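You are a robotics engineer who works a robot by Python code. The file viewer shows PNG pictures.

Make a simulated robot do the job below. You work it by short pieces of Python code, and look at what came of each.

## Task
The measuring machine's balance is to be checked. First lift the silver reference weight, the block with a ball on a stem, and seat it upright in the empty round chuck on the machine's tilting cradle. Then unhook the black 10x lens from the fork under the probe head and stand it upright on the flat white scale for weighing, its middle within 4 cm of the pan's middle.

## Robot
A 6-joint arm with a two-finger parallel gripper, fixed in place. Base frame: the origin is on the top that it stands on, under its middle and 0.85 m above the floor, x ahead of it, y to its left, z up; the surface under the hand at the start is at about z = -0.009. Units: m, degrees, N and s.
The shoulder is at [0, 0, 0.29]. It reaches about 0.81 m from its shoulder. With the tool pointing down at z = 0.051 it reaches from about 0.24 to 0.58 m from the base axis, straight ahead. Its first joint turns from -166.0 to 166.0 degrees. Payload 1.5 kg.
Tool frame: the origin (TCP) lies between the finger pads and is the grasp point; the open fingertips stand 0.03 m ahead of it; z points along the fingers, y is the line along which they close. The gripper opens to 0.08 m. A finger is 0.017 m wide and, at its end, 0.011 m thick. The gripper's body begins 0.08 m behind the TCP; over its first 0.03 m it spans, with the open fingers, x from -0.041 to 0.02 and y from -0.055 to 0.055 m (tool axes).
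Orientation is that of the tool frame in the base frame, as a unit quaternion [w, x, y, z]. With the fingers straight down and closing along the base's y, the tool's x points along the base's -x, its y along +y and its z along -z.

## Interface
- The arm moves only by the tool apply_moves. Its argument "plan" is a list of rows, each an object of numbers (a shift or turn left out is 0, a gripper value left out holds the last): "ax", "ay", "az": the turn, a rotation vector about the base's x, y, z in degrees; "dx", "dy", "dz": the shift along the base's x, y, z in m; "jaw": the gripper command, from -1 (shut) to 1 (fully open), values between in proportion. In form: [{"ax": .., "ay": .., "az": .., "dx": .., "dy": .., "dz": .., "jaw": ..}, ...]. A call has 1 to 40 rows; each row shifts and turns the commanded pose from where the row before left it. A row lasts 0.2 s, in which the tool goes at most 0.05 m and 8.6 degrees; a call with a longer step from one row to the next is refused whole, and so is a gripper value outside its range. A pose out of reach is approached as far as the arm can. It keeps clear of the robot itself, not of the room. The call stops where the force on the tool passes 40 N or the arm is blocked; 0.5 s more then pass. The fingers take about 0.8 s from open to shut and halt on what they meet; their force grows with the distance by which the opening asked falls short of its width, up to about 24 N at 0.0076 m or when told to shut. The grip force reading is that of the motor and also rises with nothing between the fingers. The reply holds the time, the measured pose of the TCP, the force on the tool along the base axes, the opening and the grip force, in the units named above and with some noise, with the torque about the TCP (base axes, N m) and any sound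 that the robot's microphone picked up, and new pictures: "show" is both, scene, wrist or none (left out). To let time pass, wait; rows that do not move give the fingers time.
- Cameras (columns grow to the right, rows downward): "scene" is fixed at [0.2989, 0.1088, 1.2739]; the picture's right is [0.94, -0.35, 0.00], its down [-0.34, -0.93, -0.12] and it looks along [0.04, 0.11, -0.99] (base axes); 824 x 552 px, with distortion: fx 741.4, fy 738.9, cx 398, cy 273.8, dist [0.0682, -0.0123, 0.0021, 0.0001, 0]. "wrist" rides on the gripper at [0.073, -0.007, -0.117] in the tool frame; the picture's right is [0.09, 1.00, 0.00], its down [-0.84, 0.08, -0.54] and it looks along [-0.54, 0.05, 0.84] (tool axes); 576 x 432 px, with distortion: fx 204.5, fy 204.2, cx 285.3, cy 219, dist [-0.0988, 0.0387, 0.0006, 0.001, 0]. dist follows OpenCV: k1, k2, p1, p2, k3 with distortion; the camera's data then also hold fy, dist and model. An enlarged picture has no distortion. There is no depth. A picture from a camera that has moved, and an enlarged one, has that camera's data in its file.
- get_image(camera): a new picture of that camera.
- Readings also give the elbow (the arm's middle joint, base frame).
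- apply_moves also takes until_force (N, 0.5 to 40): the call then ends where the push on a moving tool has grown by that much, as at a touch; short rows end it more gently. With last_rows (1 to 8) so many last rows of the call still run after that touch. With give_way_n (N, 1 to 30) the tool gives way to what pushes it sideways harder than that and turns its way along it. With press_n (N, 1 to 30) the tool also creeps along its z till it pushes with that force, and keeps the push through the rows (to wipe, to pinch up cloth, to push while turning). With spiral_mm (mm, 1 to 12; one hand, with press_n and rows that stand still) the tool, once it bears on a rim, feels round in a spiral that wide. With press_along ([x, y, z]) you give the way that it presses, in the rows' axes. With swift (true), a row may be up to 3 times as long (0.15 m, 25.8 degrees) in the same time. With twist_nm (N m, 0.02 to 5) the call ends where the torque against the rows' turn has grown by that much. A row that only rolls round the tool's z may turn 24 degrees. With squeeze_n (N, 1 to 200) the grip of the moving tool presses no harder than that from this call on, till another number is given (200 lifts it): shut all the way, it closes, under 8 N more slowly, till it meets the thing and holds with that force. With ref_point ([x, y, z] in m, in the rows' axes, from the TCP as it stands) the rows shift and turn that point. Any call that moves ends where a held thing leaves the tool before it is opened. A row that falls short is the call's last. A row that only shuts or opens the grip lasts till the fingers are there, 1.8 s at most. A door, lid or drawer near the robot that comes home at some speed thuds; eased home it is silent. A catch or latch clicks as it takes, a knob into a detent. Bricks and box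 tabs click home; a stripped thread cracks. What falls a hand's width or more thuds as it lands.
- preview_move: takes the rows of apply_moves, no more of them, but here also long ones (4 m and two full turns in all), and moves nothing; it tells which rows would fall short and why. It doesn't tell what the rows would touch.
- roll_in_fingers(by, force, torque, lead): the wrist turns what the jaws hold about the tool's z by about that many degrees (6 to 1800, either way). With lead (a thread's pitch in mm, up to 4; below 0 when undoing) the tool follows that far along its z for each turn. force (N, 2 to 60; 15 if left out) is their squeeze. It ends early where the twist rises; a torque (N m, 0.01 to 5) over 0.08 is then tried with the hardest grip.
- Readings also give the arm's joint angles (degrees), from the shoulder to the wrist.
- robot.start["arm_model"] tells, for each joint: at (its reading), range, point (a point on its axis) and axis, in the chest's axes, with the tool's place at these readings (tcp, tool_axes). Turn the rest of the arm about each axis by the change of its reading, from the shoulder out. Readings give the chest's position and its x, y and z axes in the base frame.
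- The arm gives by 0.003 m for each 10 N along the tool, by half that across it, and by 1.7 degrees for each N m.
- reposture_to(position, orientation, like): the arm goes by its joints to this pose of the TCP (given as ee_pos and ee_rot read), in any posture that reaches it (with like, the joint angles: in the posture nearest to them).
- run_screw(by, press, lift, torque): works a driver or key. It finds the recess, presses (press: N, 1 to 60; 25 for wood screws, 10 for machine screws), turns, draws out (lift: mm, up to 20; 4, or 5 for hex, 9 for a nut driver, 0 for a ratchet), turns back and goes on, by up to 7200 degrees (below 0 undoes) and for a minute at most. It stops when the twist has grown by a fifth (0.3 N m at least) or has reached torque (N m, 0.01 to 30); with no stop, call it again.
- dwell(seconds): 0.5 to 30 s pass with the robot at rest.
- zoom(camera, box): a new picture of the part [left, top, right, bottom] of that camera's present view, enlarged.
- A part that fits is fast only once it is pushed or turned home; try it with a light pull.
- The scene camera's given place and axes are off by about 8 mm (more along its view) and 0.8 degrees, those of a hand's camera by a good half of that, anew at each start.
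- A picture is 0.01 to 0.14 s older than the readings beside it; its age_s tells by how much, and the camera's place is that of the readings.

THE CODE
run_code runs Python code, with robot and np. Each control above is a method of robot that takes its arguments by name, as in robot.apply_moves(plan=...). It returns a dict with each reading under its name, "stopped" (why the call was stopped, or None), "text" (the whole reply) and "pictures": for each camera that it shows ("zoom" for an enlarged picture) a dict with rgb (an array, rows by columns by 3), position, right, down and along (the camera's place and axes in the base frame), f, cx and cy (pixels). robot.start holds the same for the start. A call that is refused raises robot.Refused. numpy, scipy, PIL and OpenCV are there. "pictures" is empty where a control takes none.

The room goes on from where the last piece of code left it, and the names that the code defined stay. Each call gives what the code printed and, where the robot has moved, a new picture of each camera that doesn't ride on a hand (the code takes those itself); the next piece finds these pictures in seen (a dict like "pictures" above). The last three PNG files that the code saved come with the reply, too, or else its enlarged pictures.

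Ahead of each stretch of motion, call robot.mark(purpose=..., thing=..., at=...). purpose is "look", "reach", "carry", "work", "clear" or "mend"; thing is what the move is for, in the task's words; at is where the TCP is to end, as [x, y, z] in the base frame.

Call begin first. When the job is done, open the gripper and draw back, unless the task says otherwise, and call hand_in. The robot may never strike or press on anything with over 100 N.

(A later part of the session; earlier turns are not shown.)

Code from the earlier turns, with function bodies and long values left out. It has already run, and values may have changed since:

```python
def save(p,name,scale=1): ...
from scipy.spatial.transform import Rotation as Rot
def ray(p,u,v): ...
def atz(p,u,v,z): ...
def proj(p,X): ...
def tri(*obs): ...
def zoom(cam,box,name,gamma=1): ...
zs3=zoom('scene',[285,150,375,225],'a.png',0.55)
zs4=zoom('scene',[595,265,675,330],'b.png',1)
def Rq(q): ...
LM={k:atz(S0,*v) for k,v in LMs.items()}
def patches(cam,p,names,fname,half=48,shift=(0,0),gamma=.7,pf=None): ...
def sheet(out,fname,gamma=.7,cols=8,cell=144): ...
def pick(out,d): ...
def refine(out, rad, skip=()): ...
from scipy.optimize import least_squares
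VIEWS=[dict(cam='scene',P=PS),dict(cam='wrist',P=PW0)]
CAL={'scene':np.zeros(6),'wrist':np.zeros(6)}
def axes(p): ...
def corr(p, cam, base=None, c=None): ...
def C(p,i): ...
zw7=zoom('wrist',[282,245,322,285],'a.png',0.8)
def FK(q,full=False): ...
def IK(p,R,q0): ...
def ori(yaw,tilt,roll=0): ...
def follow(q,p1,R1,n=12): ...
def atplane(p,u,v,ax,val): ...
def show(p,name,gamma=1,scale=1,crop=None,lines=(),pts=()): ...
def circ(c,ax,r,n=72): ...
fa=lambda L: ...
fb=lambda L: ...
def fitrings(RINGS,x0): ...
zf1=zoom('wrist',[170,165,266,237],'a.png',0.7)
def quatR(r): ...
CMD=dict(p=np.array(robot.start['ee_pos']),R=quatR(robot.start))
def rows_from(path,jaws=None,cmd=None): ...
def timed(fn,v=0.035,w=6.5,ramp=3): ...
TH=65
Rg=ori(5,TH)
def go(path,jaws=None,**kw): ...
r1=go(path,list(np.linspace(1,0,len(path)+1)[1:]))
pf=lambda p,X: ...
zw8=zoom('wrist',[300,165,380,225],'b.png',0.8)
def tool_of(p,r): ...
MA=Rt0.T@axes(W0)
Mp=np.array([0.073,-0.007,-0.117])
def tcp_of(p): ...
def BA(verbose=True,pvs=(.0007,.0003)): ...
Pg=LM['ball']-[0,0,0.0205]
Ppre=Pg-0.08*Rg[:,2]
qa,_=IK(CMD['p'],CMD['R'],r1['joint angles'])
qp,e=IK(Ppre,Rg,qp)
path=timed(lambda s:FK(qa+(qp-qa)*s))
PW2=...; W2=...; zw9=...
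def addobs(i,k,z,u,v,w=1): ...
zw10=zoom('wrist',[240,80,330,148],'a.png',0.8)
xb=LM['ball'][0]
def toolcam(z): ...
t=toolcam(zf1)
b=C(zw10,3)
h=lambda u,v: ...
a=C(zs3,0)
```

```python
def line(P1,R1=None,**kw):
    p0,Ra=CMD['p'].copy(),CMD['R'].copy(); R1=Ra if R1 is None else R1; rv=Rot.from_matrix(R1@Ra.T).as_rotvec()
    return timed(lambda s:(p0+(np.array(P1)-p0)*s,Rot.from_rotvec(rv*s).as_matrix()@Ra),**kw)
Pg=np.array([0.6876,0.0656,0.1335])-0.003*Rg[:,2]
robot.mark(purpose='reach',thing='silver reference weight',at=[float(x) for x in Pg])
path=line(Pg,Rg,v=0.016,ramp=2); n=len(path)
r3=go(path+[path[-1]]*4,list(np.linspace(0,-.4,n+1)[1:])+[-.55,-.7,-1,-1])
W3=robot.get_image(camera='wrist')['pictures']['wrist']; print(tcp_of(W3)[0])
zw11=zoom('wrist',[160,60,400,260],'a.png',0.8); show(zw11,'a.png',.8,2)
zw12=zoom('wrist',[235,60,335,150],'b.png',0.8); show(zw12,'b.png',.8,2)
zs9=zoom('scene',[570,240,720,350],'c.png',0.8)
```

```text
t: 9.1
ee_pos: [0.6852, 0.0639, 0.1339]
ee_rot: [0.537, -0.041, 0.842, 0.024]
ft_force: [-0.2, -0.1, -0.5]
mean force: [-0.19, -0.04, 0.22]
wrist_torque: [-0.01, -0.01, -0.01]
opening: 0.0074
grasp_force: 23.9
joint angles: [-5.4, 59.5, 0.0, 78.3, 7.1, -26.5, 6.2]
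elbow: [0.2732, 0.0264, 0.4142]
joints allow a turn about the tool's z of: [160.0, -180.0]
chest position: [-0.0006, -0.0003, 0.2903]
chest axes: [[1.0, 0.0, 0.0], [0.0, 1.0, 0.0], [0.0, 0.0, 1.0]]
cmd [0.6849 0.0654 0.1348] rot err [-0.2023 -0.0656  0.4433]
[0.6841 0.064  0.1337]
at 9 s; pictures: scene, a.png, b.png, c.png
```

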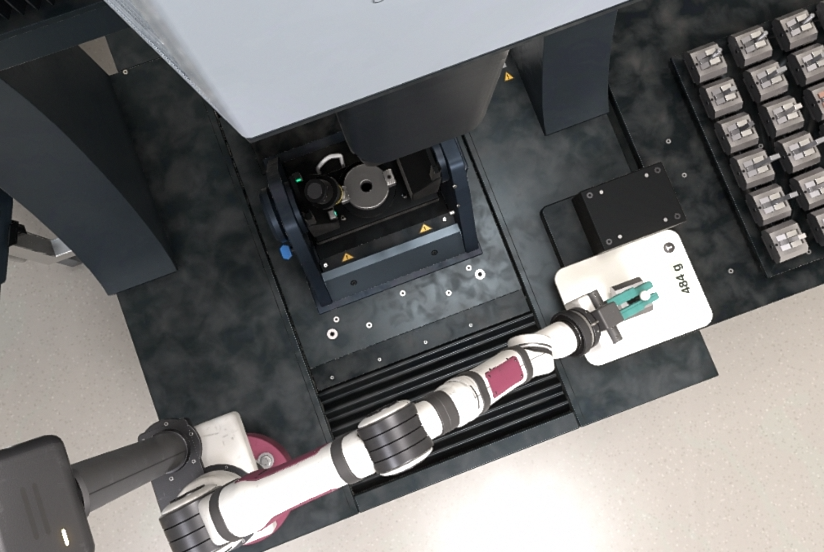

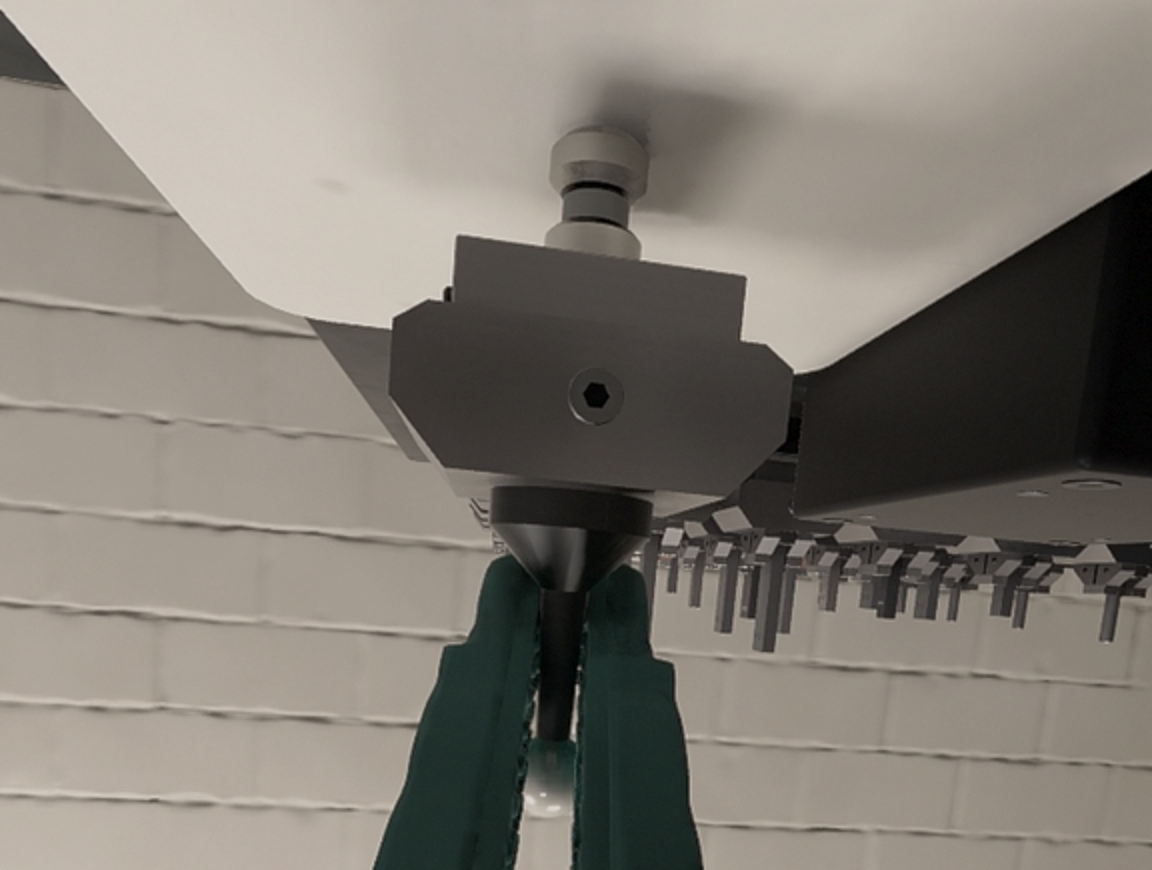

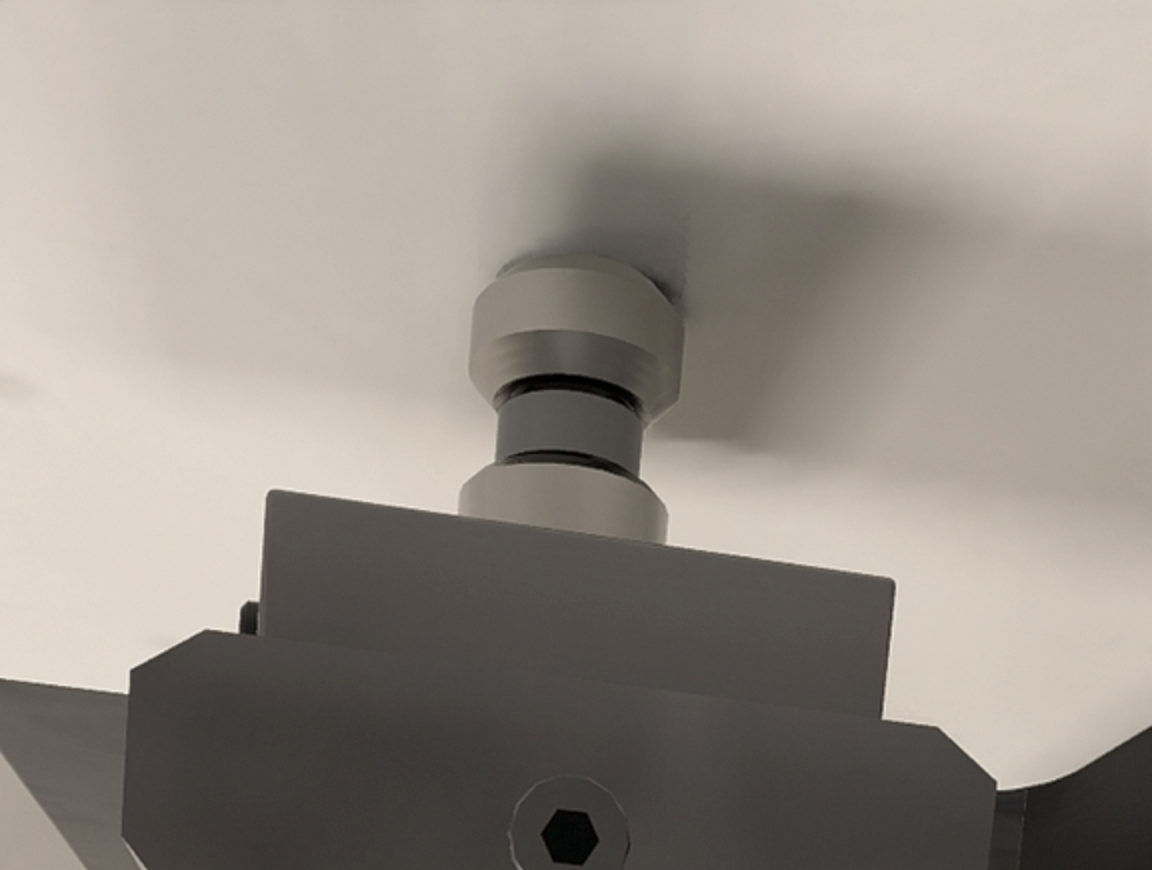

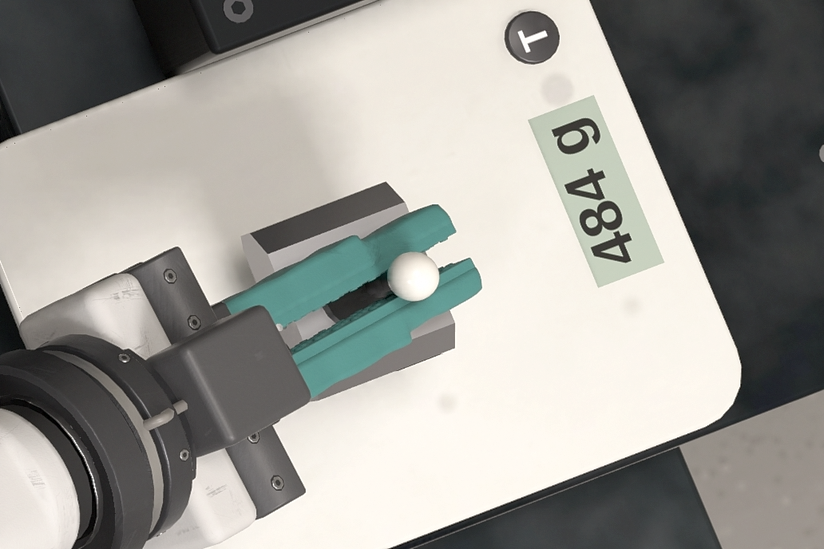

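```python
from math import comb
def bez(pts):
    pts=np.array(pts,float); n=len(pts)-1
    return lambda s:sum(comb(n,i)*s**i*(1-s)**(n-i)*pts[i] for i in range(n+1))
p0=CMD['p'].copy()
B=bez([[*p0,5],[*(p0+[0,0,.11]),5],[.60,.09,.26,18],[.40,.20,.26,65],[.363,.325,.238,88]])
fn=lambda s:(B(s)[:3],ori(B(s)[3],TH))
path=timed(fn,v=0.028,w=5,ramp=4)
q=np.array(r3['joint angles'])
for P,Q in path:
    q,e=IK(P,Q,q); print(P,q.round(0),round(e,4))
t=robot.preview_move(plan=rows_from(path))['text']; print(t)
if 'every row' in t:
    robot.mark(purpose='carry',thing='silver reference weight',at=[0.3563,0.3765,0.1745])
    r4=go(path)
    W4=robot.get_image(camera='wrist')['pictures']['wrist']; show(W4,'a.png',.6,2); print(tcp_of(W4)[0])
    PW4=patches('wrist',W4,[k for k in LM if k not in('ball','set')],'b.png',pf=pf,half=72)
    zw13=zoom('wrist',[235,60,335,150],'c.png',0.8); show(zw13,'c.png',.7,2)
```

```text
[0.6848 0.0654 0.1403] [ -6.  59.   0.  79.   8. -26.   5.] 0.0
[0.6841 0.0656 0.1513] [ -6.  57.   0.  79.   7. -25.   5.] 0.0
[0.6813 0.0665 0.1677] [ -6.  55.   0.  81.   6. -23.   6.] 0.0
[0.6736 0.0693 0.1882] [ -5.  51.   0.  83.   1. -22.   9.] 0.0
[0.6574 0.0758 0.2095] [ -5.  46.   0.  88.  -8. -22.  16.] 0.0
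[0.6363 0.0851 0.2246] [ -5.  41.   0.  94. -18. -25.  25.] 0.0
[0.6131 0.0963 0.2348] [ -4.  37.   0.  99. -27. -28.  32.] 0.0
[0.59   0.1084 0.2416] [ -4.  34.   0. 103. -34. -32.  38.] 0.0
[0.5678 0.1209 0.246 ] [ -3.  31.   0. 107. -40. -36.  43.] 0.0
[0.5462 0.1339 0.249 ] [ -3.  29.   0. 110. -45. -39.  46.] 0.0
[0.5253 0.1473 0.251 ] [ -3.  27.   0. 113. -49. -43.  49.] 0.0
[0.5051 0.1613 0.2521] [ -3.  26.   0. 115. -53. -47.  51.] 0.0
[0.4855 0.1757 0.2526] [ -4.  25.   0. 117. -56. -50.  53.] 0.0
[0.4666 0.1907 0.2525] [ -4.  24.   0. 118. -59. -53.  54.] 0.0
[0.4484 0.2064 0.252 ] [ -5.  24.   0. 119. -61. -56.  55.] 0.0
[0.431  0.2228 0.251 ] [ -7.  24.   0. 119. -63. -59.  56.] 0.0
[0.4145 0.2401 0.2496] [ -9.  24.   0. 119. -65. -61.  57.] 0.0
[0.3991 0.2586 0.2477] [-11.  25.   0. 118. -67. -63.  58.] 0.0
[0.385  0.2784 0.2452] [-13.  26.   0. 117. -69. -65.  59.] 0.0
[0.375  0.2957 0.2428] [-15.  28.   0. 115. -70. -66.  60.] 0.0
[0.3684 0.3097 0.2406] [-17.  29.   0. 113. -71. -67.  61.] 0.0
[0.3646 0.3198 0.2389] [-18.  30.   0. 112. -72. -68.  62.] 0.0
[0.363 0.325 0.238] [-19.  30.   0. 111. -72. -68.  62.] 0.0
every row is in reach
t: 14.2
ee_pos: [0.3616, 0.3235, 0.2382]
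ee_rot: [0.385, -0.585, 0.609, 0.373]
ft_force: [0.1, -0.1, -4.2]
wrist_torque: [-0.03, 0.01, -0.02]
opening: 0.0074
grasp_force: 24.2
joint angles: [-18.7, 30.2, 0.0, 111.4, -72.3, -67.8, 62.1]
elbow: [0.1655, 0.0568, 0.5331]
joints allow a turn about the tool's z of: [110.0, -230.0]
chest position: [-0.0006, -0.0003, 0.2903]
chest axes: [[1.0, 0.0, -0.0001], [0.0, 1.0, 0.0], [0.0001, 0.0, 1.0]]
cmd [0.363 0.325 0.238] rot err [-0.1779  0.2279 -0.1622]
[0.3624 0.3228 0.237 ]
at 14 s; pictures: scene, a.png, b.png, c.png
```

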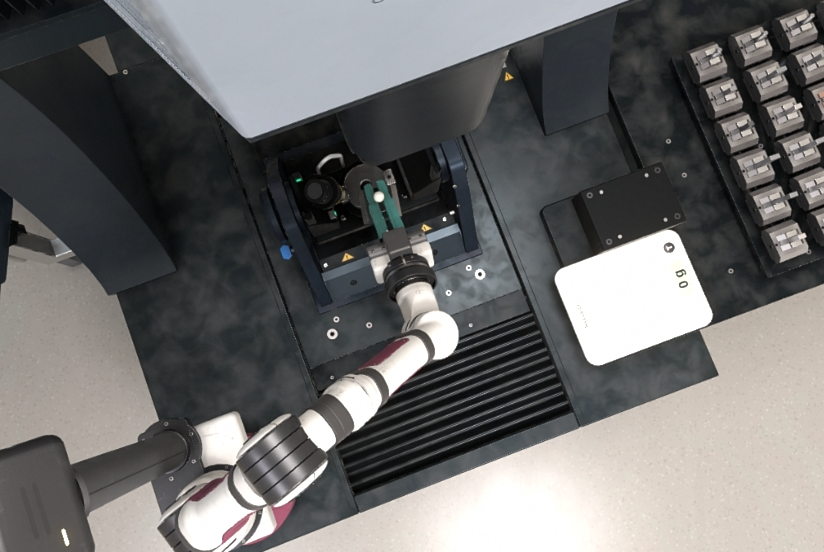

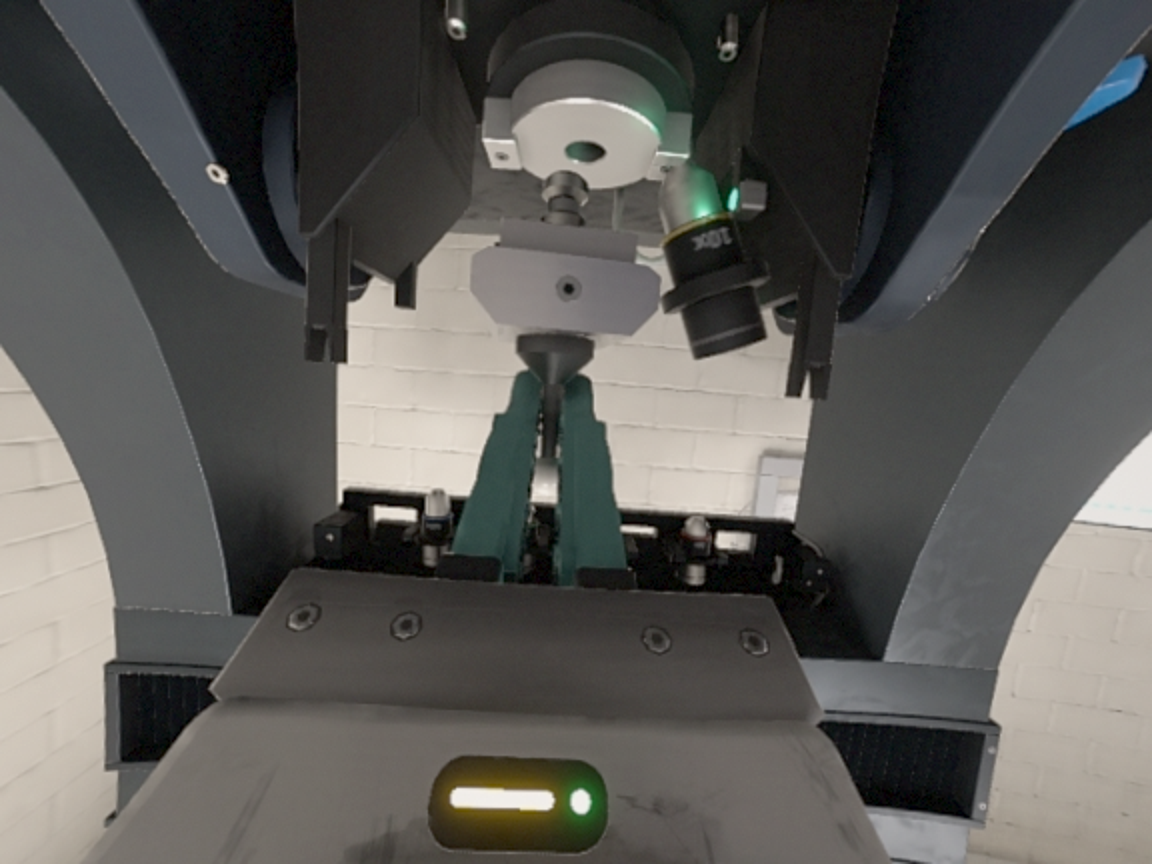

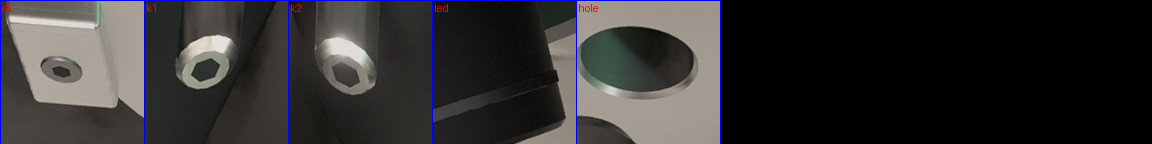

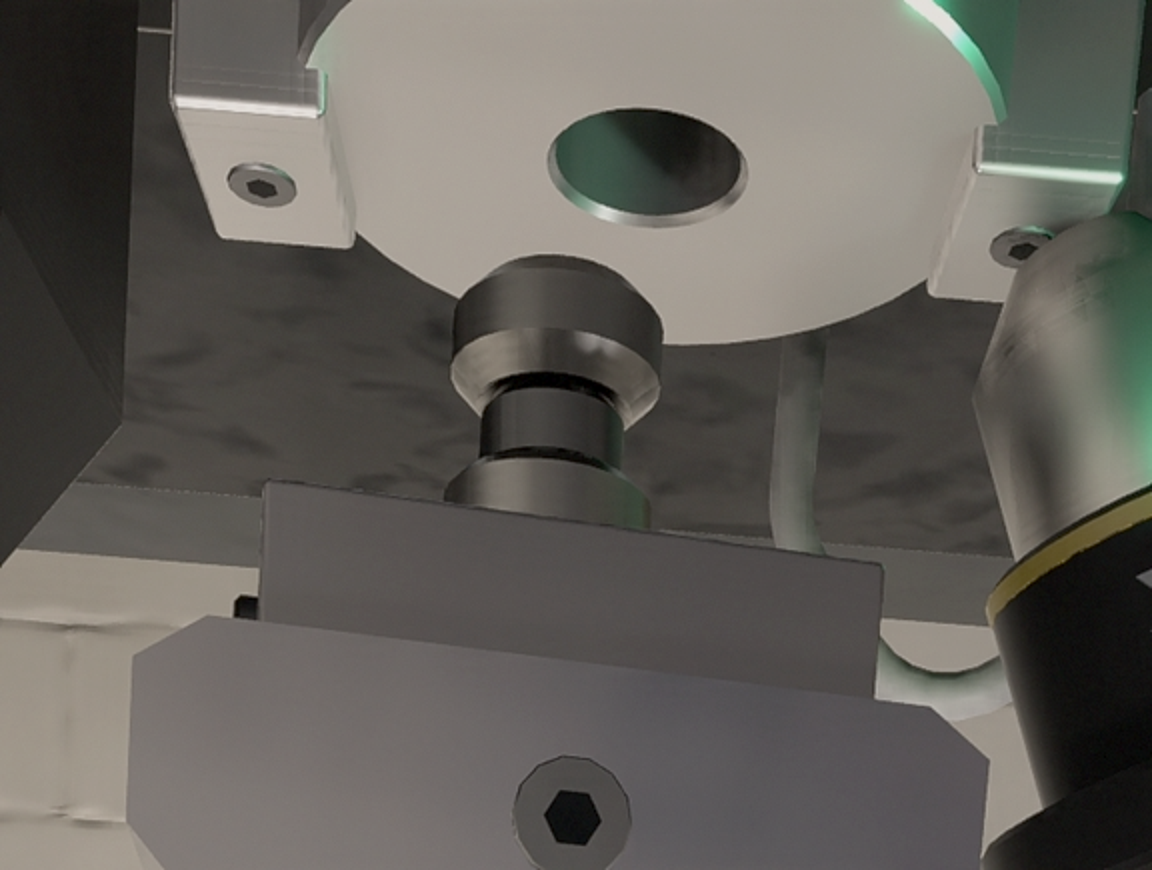

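```python
pick(PW4,dict(k1=(205,70),k2=(345,75)))
VIEWS.append(dict(cam='wrist',P=PW4,p=W4))
addobs(4,'cs',zw13,*h(262,187)); addobs(4,'hole',zw13,*h(648,169),.6)
BA(['hole','cs','k1','k2','led','ball','T'])
zw14=zoom('wrist',[220,80,340,260],'a.png',0.8); show(zw14,'a.png',.7,2)
zw15=zoom('wrist',[310,70,440,205],'b.png',0.8); show(zw15,'b.png',.5,2)
zw16=zoom('wrist',[190,225,390,305],'c.png',0.8); show(zw16,'c.png',.6,2)
zs10=robot.zoom(camera='scene',box=[310,150,447,242])['pictures']['zoom']
```

```text
T [0.7921 0.1206 0.0506] [0.0009 0.0006 0.0008]
cs [0.3967 0.3802 0.1173] [0.0004 0.0006 0.0007]
k1 [0.3049 0.3503 0.0868] [0.0004 0.0006 0.0007]
k2 [0.4118 0.3502 0.0869] [0.0004 0.0006 0.0008]
led [0.2627 0.409  0.178 ] [0.0004 0.0007 0.001 ]
hole [0.3577 0.3805 0.1127] [0.0004 0.0006 0.0008]
ball [0.6885 0.0656 0.1535] [0.0006 0.0004 0.0006]
scene [-0.3742  0.3887  0.3475] [ 0.0029 -0.0022  0.0048]
wrist [-0.1887 -0.0773  0.2107] [ 0.0077  0.0017 -0.0048] sd [0.0681 0.0669 0.0579] [0.0003 0.0005 0.0004]
rms 0.5468204641918205 []
finger [0.0079 0.0007 0.0296] 1.1701530947237637
view noise [0.0003 0.0008 0.0011 0.0003 0.0004 0.0001]
at 14 s; pictures: a.png, b.png, c.png
```

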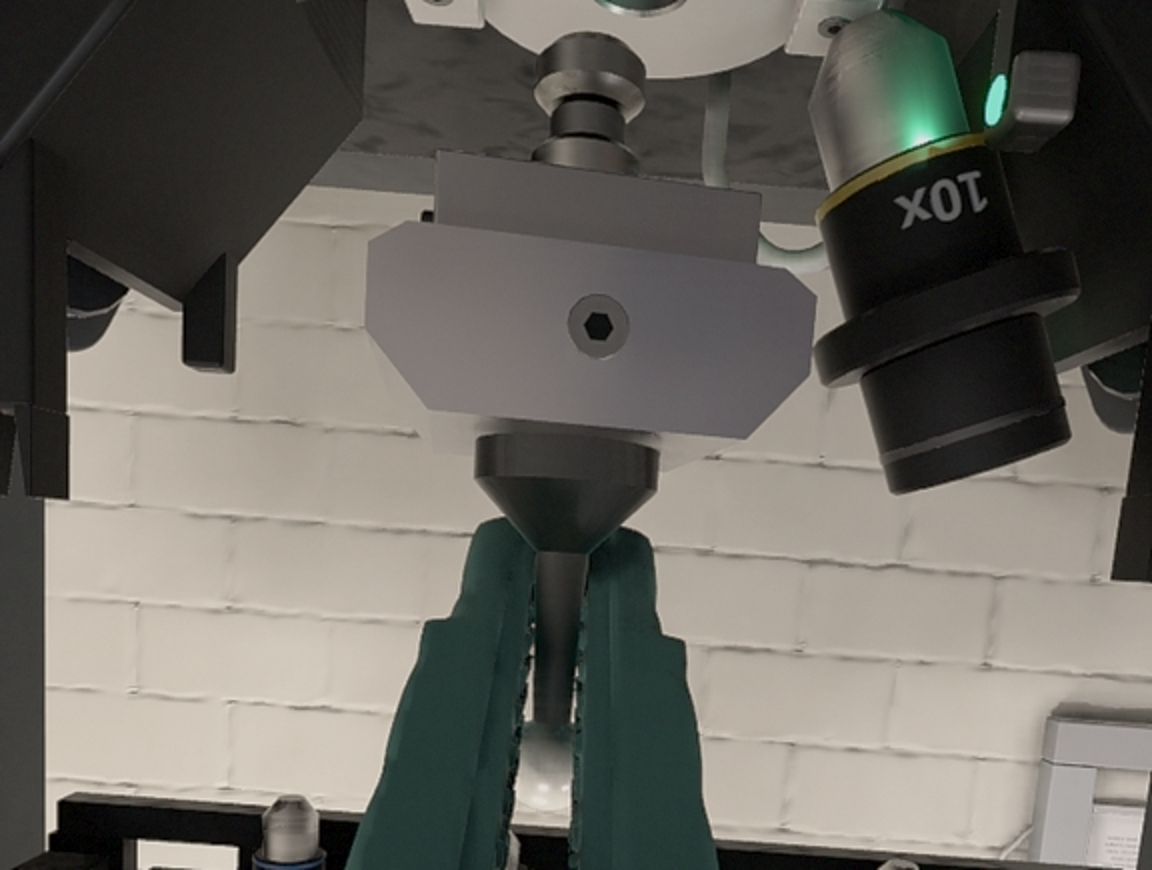

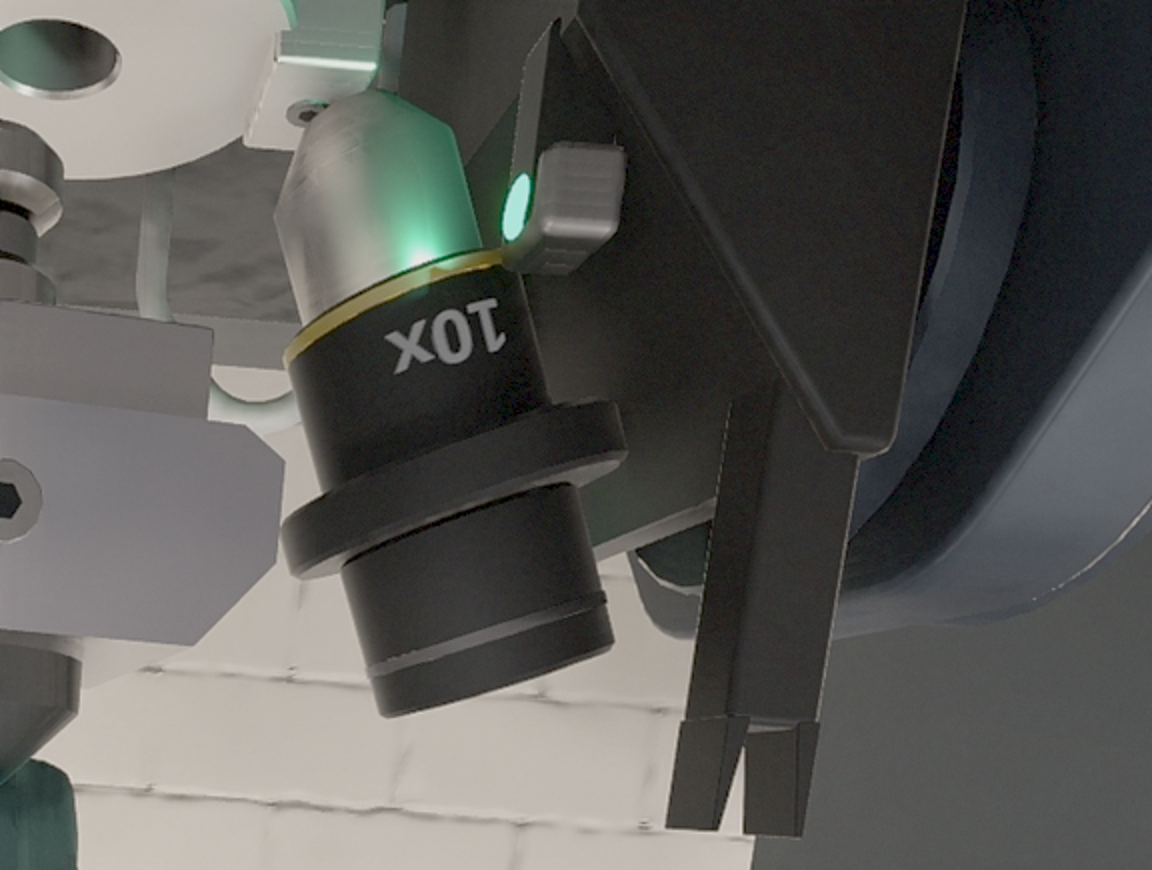

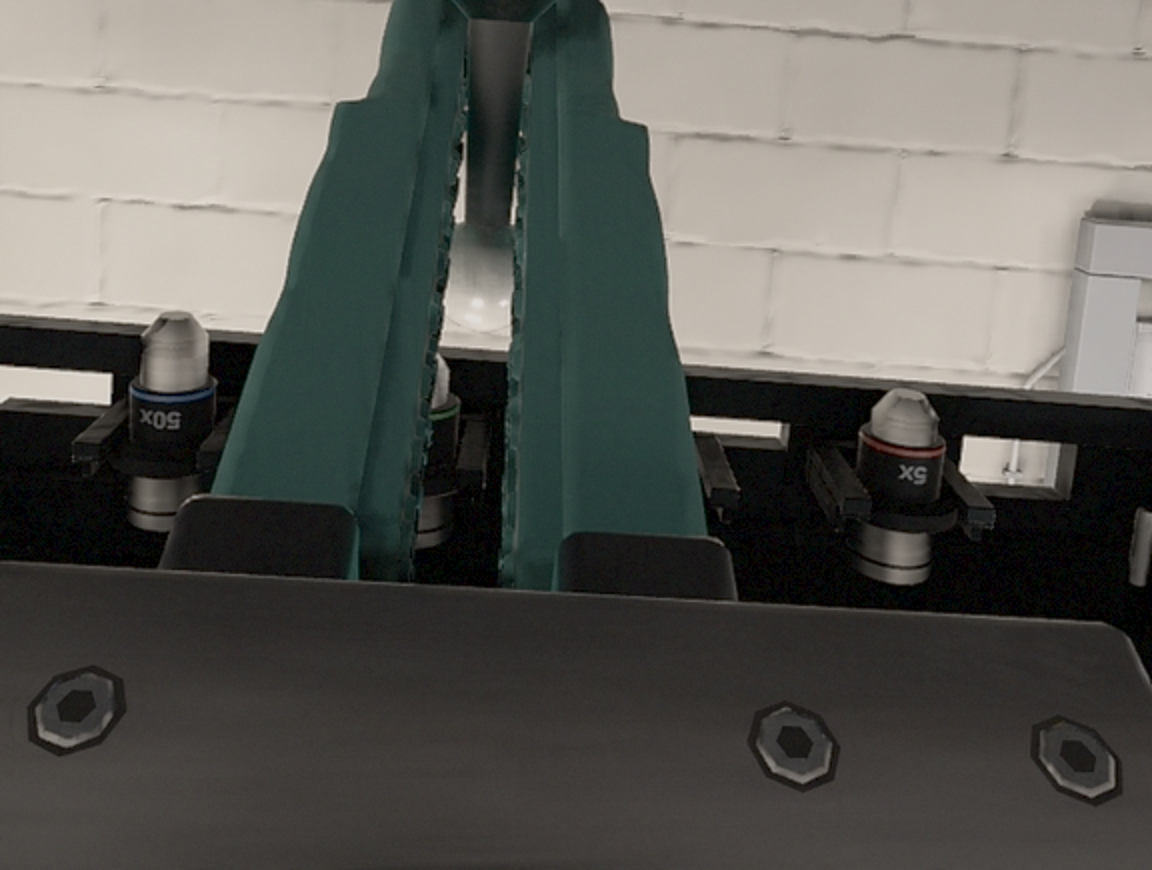

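```python
show(zs10,'a.png',.7,1); zs11=zoom('scene',[540,215,740,375],'b.png',2.0)
```

```text
at 14 s; pictures: a.png, b.png
```

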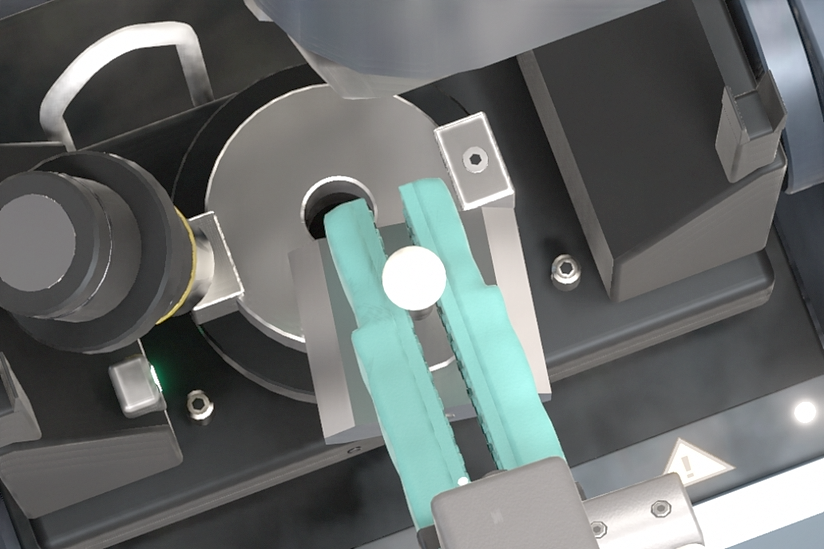

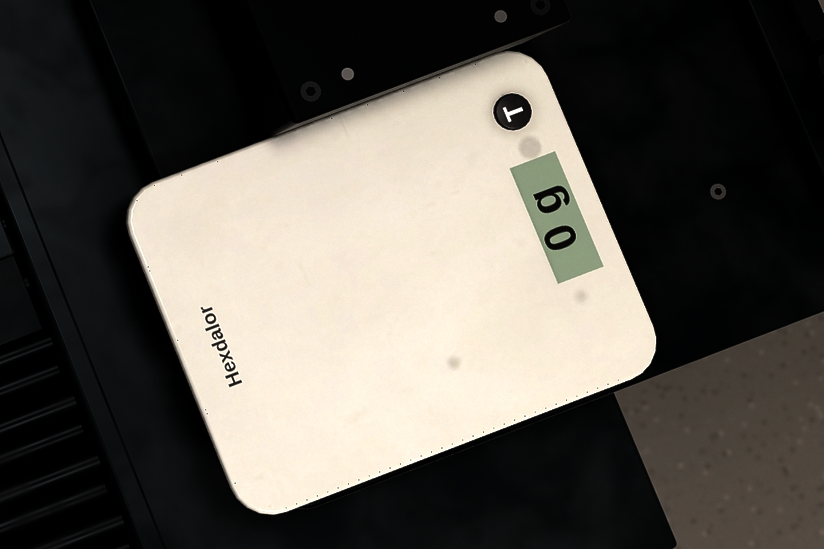

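```python
b=C(zw10,3); O=np.array([LM['ball'][0],LM['ball'][1],0.049]); xf=LM['set'][0]+0.0004
WM={}
for k,uv in dict(b1=(263,454),b2=(893,537),l1=(201,489),l2=(946,585),u1=(193,632),u2=(934,720),t1=(294,768),t2=(820,828)).items(): WM[k]=atplane(b,*h(*uv),0,xf)-O
for k,uv in dict(p1=(314,335),p2=(857,410)).items(): WM[k]=atplane(b,*h(*uv),0,O[0]-.021)-O
WM['set']=LM['set']-O; WM['ball']=LM['ball']-O
WM['neck']=atplane(b,*h(571,247),0,O[0]-.0055)-O
WM['pegb']=atplane(b,*h(580,124),0,O[0]-.0065)-O
WM['fu1']=WM['u1']*[-1,1,1]; WM['fu2']=WM['u2']*[-1,1,1]
print(WM)
def fitW(obs,P0,yaw):
    def res(x):
        R=Rot.from_euler('xyz',x[3:]).as_matrix() if 0 else (Rot.from_rotvec([x[3],x[4],0])*Rot.from_euler('z',x[5])).as_matrix(); r=[]
        for k,p,u,v in obs:
            o,d=ray(p,u,v); X=x[:3]+R@WM[k]-o; r+=list(X-d*(X@d))
        return np.array(r)*1000
    s=least_squares(res,[*P0,0,0,np.radians(yaw)],x_scale=.01); x=s.x
    print('peg bottom',x[:3],'tilt/yaw',np.degrees(x[3:]),'res',np.linalg.norm(s.fun.reshape(-1,3),axis=1).round(2))
    return x[:3],(Rot.from_rotvec([x[3],x[4],0])*Rot.from_euler('z',x[5])).as_matrix()
a=C(zw14,4); c=C(zw13,4); s_=C(zs10,0)
obs=[(k,a,*h(*uv)) for k,uv in dict(b1=(410,221),b2=(786,268),l1=(369,241),l2=(818,297),u1=(366,329),u2=(811,377),t1=(427,410),t2=(746,439),set=(599,326),ball=(549,766)).items()]
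obs+=[(k,c,*h(*uv)) for k,uv in dict(p1=(264,480),p2=(884,564),neck=(556,386),pegb=(566,255)).items()]
fitW(obs,[.363,.326,.152],83)
obs+=[(k,s_,*uv) for k,uv in dict(ball=(414,278),u2=(327,437),u1=(550,393),fu2=(289,253)).items()]
Pw,Rw=fitW(obs,[.363,.326,.152],83)
Pt,Rt=tcp_of(W4); print(Rt.T@(Pw-Pt), 'at grasp',tcp_of(W3)[1].T@(O-tcp_of(W3)[0]))
```

```text
{'b1': array([-0.0235, -0.024 ,  0.0338]), 'b2': array([-0.0235,  0.0239,  0.0338]), 'l1': array([-0.0235, -0.0283,  0.0368]), 'l2': array([-0.0235,  0.0284,  0.0368]), 'u1': array([-0.0235, -0.0284,  0.0469]), 'u2': array([-0.0235,  0.0285,  0.0467]), 't1': array([-0.0235, -0.0203,  0.0557]), 't2': array([-0.0235,  0.0203,  0.0557]), 'p1': array([-0.021 , -0.0208,  0.0242]), 'p2': array([-0.021 ,  0.0208,  0.0241]), 'set': array([-0.0239, -0.0001,  0.0437]), 'ball': array([0.    , 0.    , 0.1045]), 'neck': array([-0.0055, -0.0007,  0.0087]), 'pegb': array([-0.0065, -0.0008, -0.    ]), 'fu1': array([ 0.0235, -0.0284,  0.0469]), 'fu2': array([0.0235, 0.0285, 0.0467])}
peg bottom [0.3631 0.3287 0.1506] tilt/yaw [ 1.5791 -0.5329 80.8593] res [0.34 0.16 0.1  0.04 0.1  0.2  0.27 0.09 0.14 0.07 0.16 0.22 0.17 0.12]
peg bottom [0.3632 0.3287 0.1505] tilt/yaw [ 1.364  -0.5517 80.6349] res [0.33 0.14 0.13 0.12 0.06 0.19 0.29 0.17 0.17 0.29 0.14 0.17 0.16 0.23
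 0.19 0.69 0.19 0.29]
[ 0.0757 -0.0007  0.0423] at grasp [0.0749 0.0016 0.0398]
at 14 s; pictures: none, as the robot has not moved
```

```python
def cmd_for(Pw,Rw,Pw_new,Rw_new,Wp):
    Pt,Rt=tcp_of(Wp); dR=Rw_new@Rw.T
    Pn=np.array(Pw_new)+dR@(Pt-Pw)
    return Pn+(CMD['p']-Pt), dR@CMD['R']
Rz90=Rot.from_euler('z',90,degrees=True).as_matrix()
Ph,Rh=cmd_for(Pw,Rw,LM['hole']+[0,0,0.006],Rz90,W4); print(Ph)
p0,Ra=CMD['p'].copy(),CMD['R'].copy(); rv=Rot.from_matrix(Rh@Ra.T).as_rotvec()
B=bez([p0,[Ph[0],Ph[1],p0[2]-.005],Ph])
path=timed(lambda s:(B(s),Rot.from_rotvec(rv*(1-(1-s)**2)).as_matrix()@Ra),v=0.011,w=3,ramp=2)
robot.mark(purpose='carry',thing='silver reference weight',at=[float(Ph[0]),float(Ph[1]),float(Ph[2]-.03)])
r5=go(path)
W5=robot.get_image(camera='wrist')['pictures']['wrist']; print(tcp_of(W5)[0])
zw17=zoom('wrist',[220,80,340,260],'a.png',0.8); show(zw17,'a.png',.7,2)
zw18=zoom('wrist',[225,50,345,140],'b.png',0.8); show(zw18,'b.png',.7,2)
zs12=zoom('scene',[300,130,437,222],'c.png',.7)
```

```text
[0.3589 0.3789 0.2064]
t: 16.3
ee_pos: [0.36, 0.3768, 0.2065]
ee_rot: [-0.345, 0.634, -0.565, -0.4]
ft_force: [0.5, -0.1, -4.6]
wrist_torque: [-0.03, 0.0, -0.03]
opening: 0.0074
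grasp_force: 24.2
joint angles: [-24.6, 40.8, 0.0, 98.1, -76.9, -70.0, 67.0]
elbow: [0.1974, 0.0923, 0.4965]
joints allow a turn about the tool's z of: [100.0, -240.0]
chest position: [-0.0006, -0.0003, 0.2903]
chest axes: [[1.0, 0.0, -0.0001], [0.0, 1.0, -0.0001], [0.0001, 0.0001, 1.0]]
cmd [0.3589 0.3789 0.2064] rot err [ 0.1011  0.3447 -0.2554]
[0.3607 0.3773 0.2051]
at 16 s; pictures: scene, a.png, b.png, c.png
```

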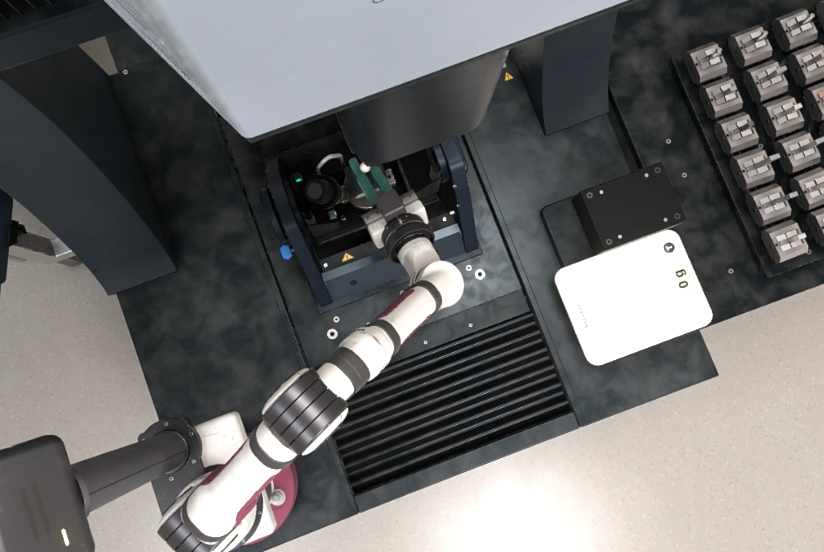

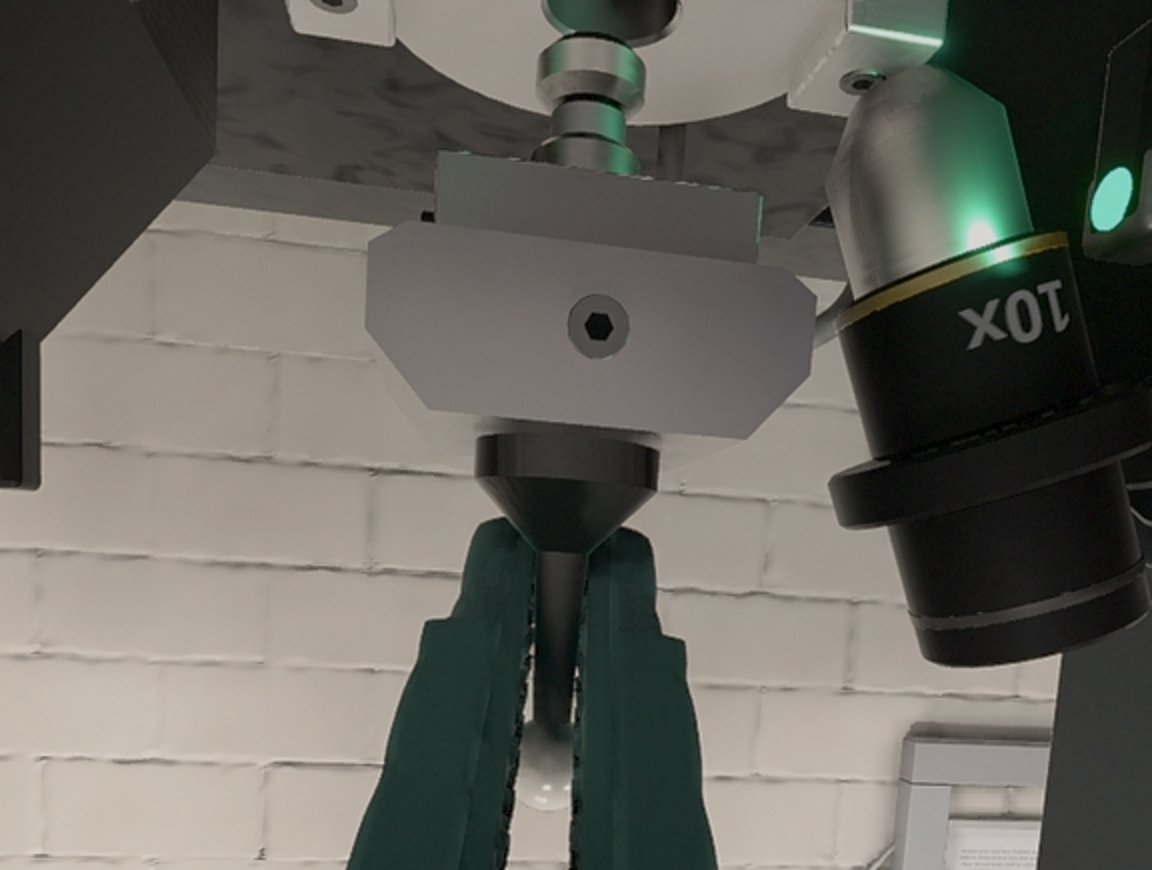

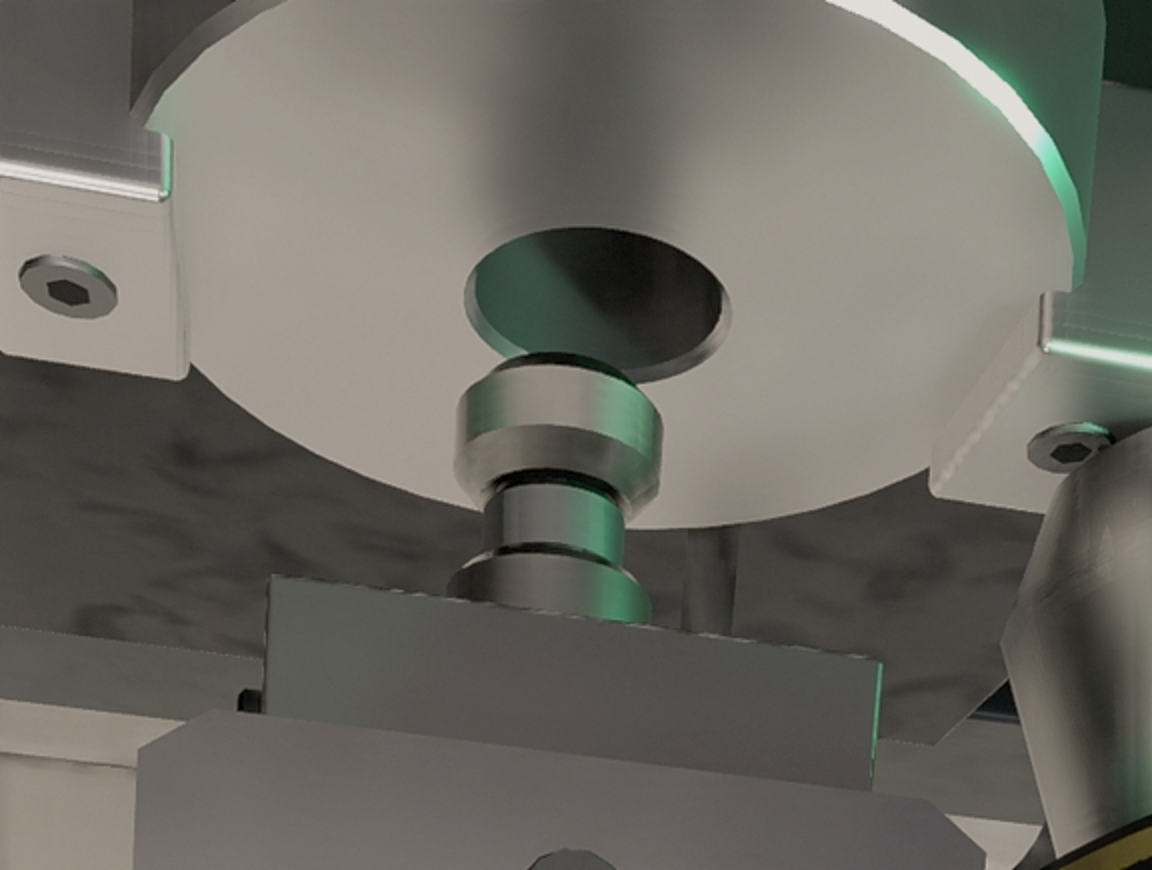

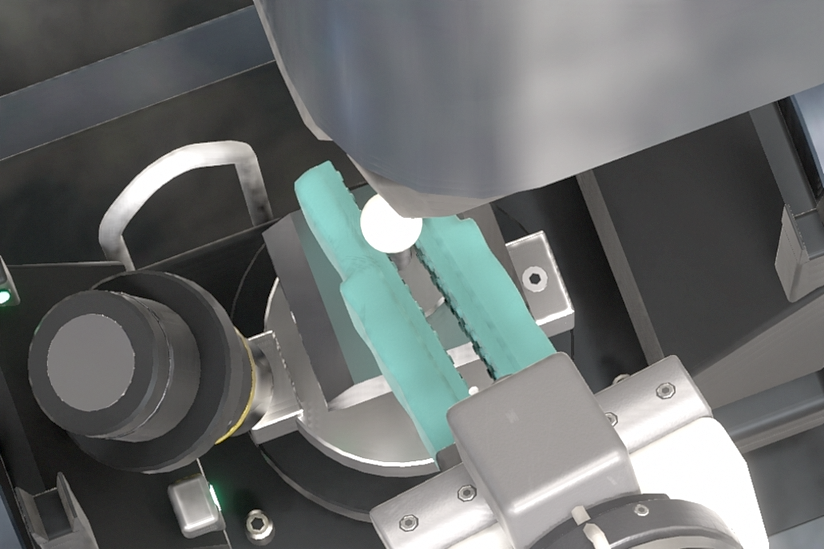

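```python
VIEWS.append(dict(cam='wrist',P={},p=W5))
LM['cs2']=LM['hole']*[2,1,1]-[LM['cs'][0],0,-.004]
addobs(5,'cs',zw18,*h(68,291)); addobs(5,'hole',zw18,*h(597,307),.6); addobs(5,'cs2',zw18,*h(1073,452)); addobs(4,'cs2',zw13,*h(1023,250))
BA(['hole','cs','cs2'])
a=C(zw17,5); c=C(zw18,5); s_=C(zs12,0)
obs=[(k,a,*h(*uv)) for k,uv in dict(b1=(410,221),b2=(786,268),l1=(369,241),l2=(818,297),u1=(366,329),u2=(811,377),t1=(427,410),t2=(746,439),set=(599,326),ball=(549,766)).items()]
obs+=[(k,c,*h(*uv)) for k,uv in dict(p1=(270,574),p2=(884,659),neck=(557,483),pegb=(568,352)).items()]
obs+=[(k,s_,*uv) for k,uv in dict(ball=(391.5,222),fu2=(262,231),u2=(328,405)).items()]
Pw,Rw=fitW(obs,[.358,.38,.12],90)
print('offset',Pw-LM['hole'])
pts=np.array([atz(c,*h(*uv),LM['hole'][2]) for uv in [(464,295),(732,315),(600,226),(660,380),(490,345),(500,246),(700,264)]]); print(np.linalg.norm(pts-LM['hole'],axis=1))
show(c,'a.png',.7,2,lines=[circ(LM['hole'],[0,0,1],.0104),circ(Pw,[0,0,1],.0065),circ(Pw+[0,0,.002],[0,0,1],.008)])
zw19=zoom('wrist',[320,70,520,270],'b.png',0.8); show(zw19,'b.png',.45,2)
```

```text
cs [0.3966 0.3802 0.1172] [0.0003 0.0006 0.0007]
hole [0.3576 0.3806 0.1123] [0.0003 0.0006 0.0007]
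cs2 [0.3188 0.3803 0.1171] [0.0005 0.0016 0.0009]
scene [-0.399   0.3895  0.3425] [ 0.0028 -0.0026  0.0048]
wrist [-0.1824 -0.0806  0.1962] [ 0.0077  0.0017 -0.0049] sd [0.0674 0.0661 0.0554] [0.0003 0.0005 0.0004]
rms 0.5509589816419267 []
finger [0.0079 0.0007 0.0296] 1.1423463973717698
view noise [0.0003 0.0007 0.001  0.0003 0.0004 0.0001]
peg bottom [0.3599 0.3812 0.1188] tilt/yaw [ 0.417   0.3192 90.0701] res [0.38 0.2  0.08 0.02 0.16 0.15 0.23 0.13 0.14 0.12 0.05 0.1  0.07 0.21
 0.17 0.57 0.76]
offset [0.0023 0.0006 0.0064]
[0.0102 0.0101 0.01   0.0104 0.0103 0.01   0.0098]
at 16 s; pictures: a.png, b.png
```

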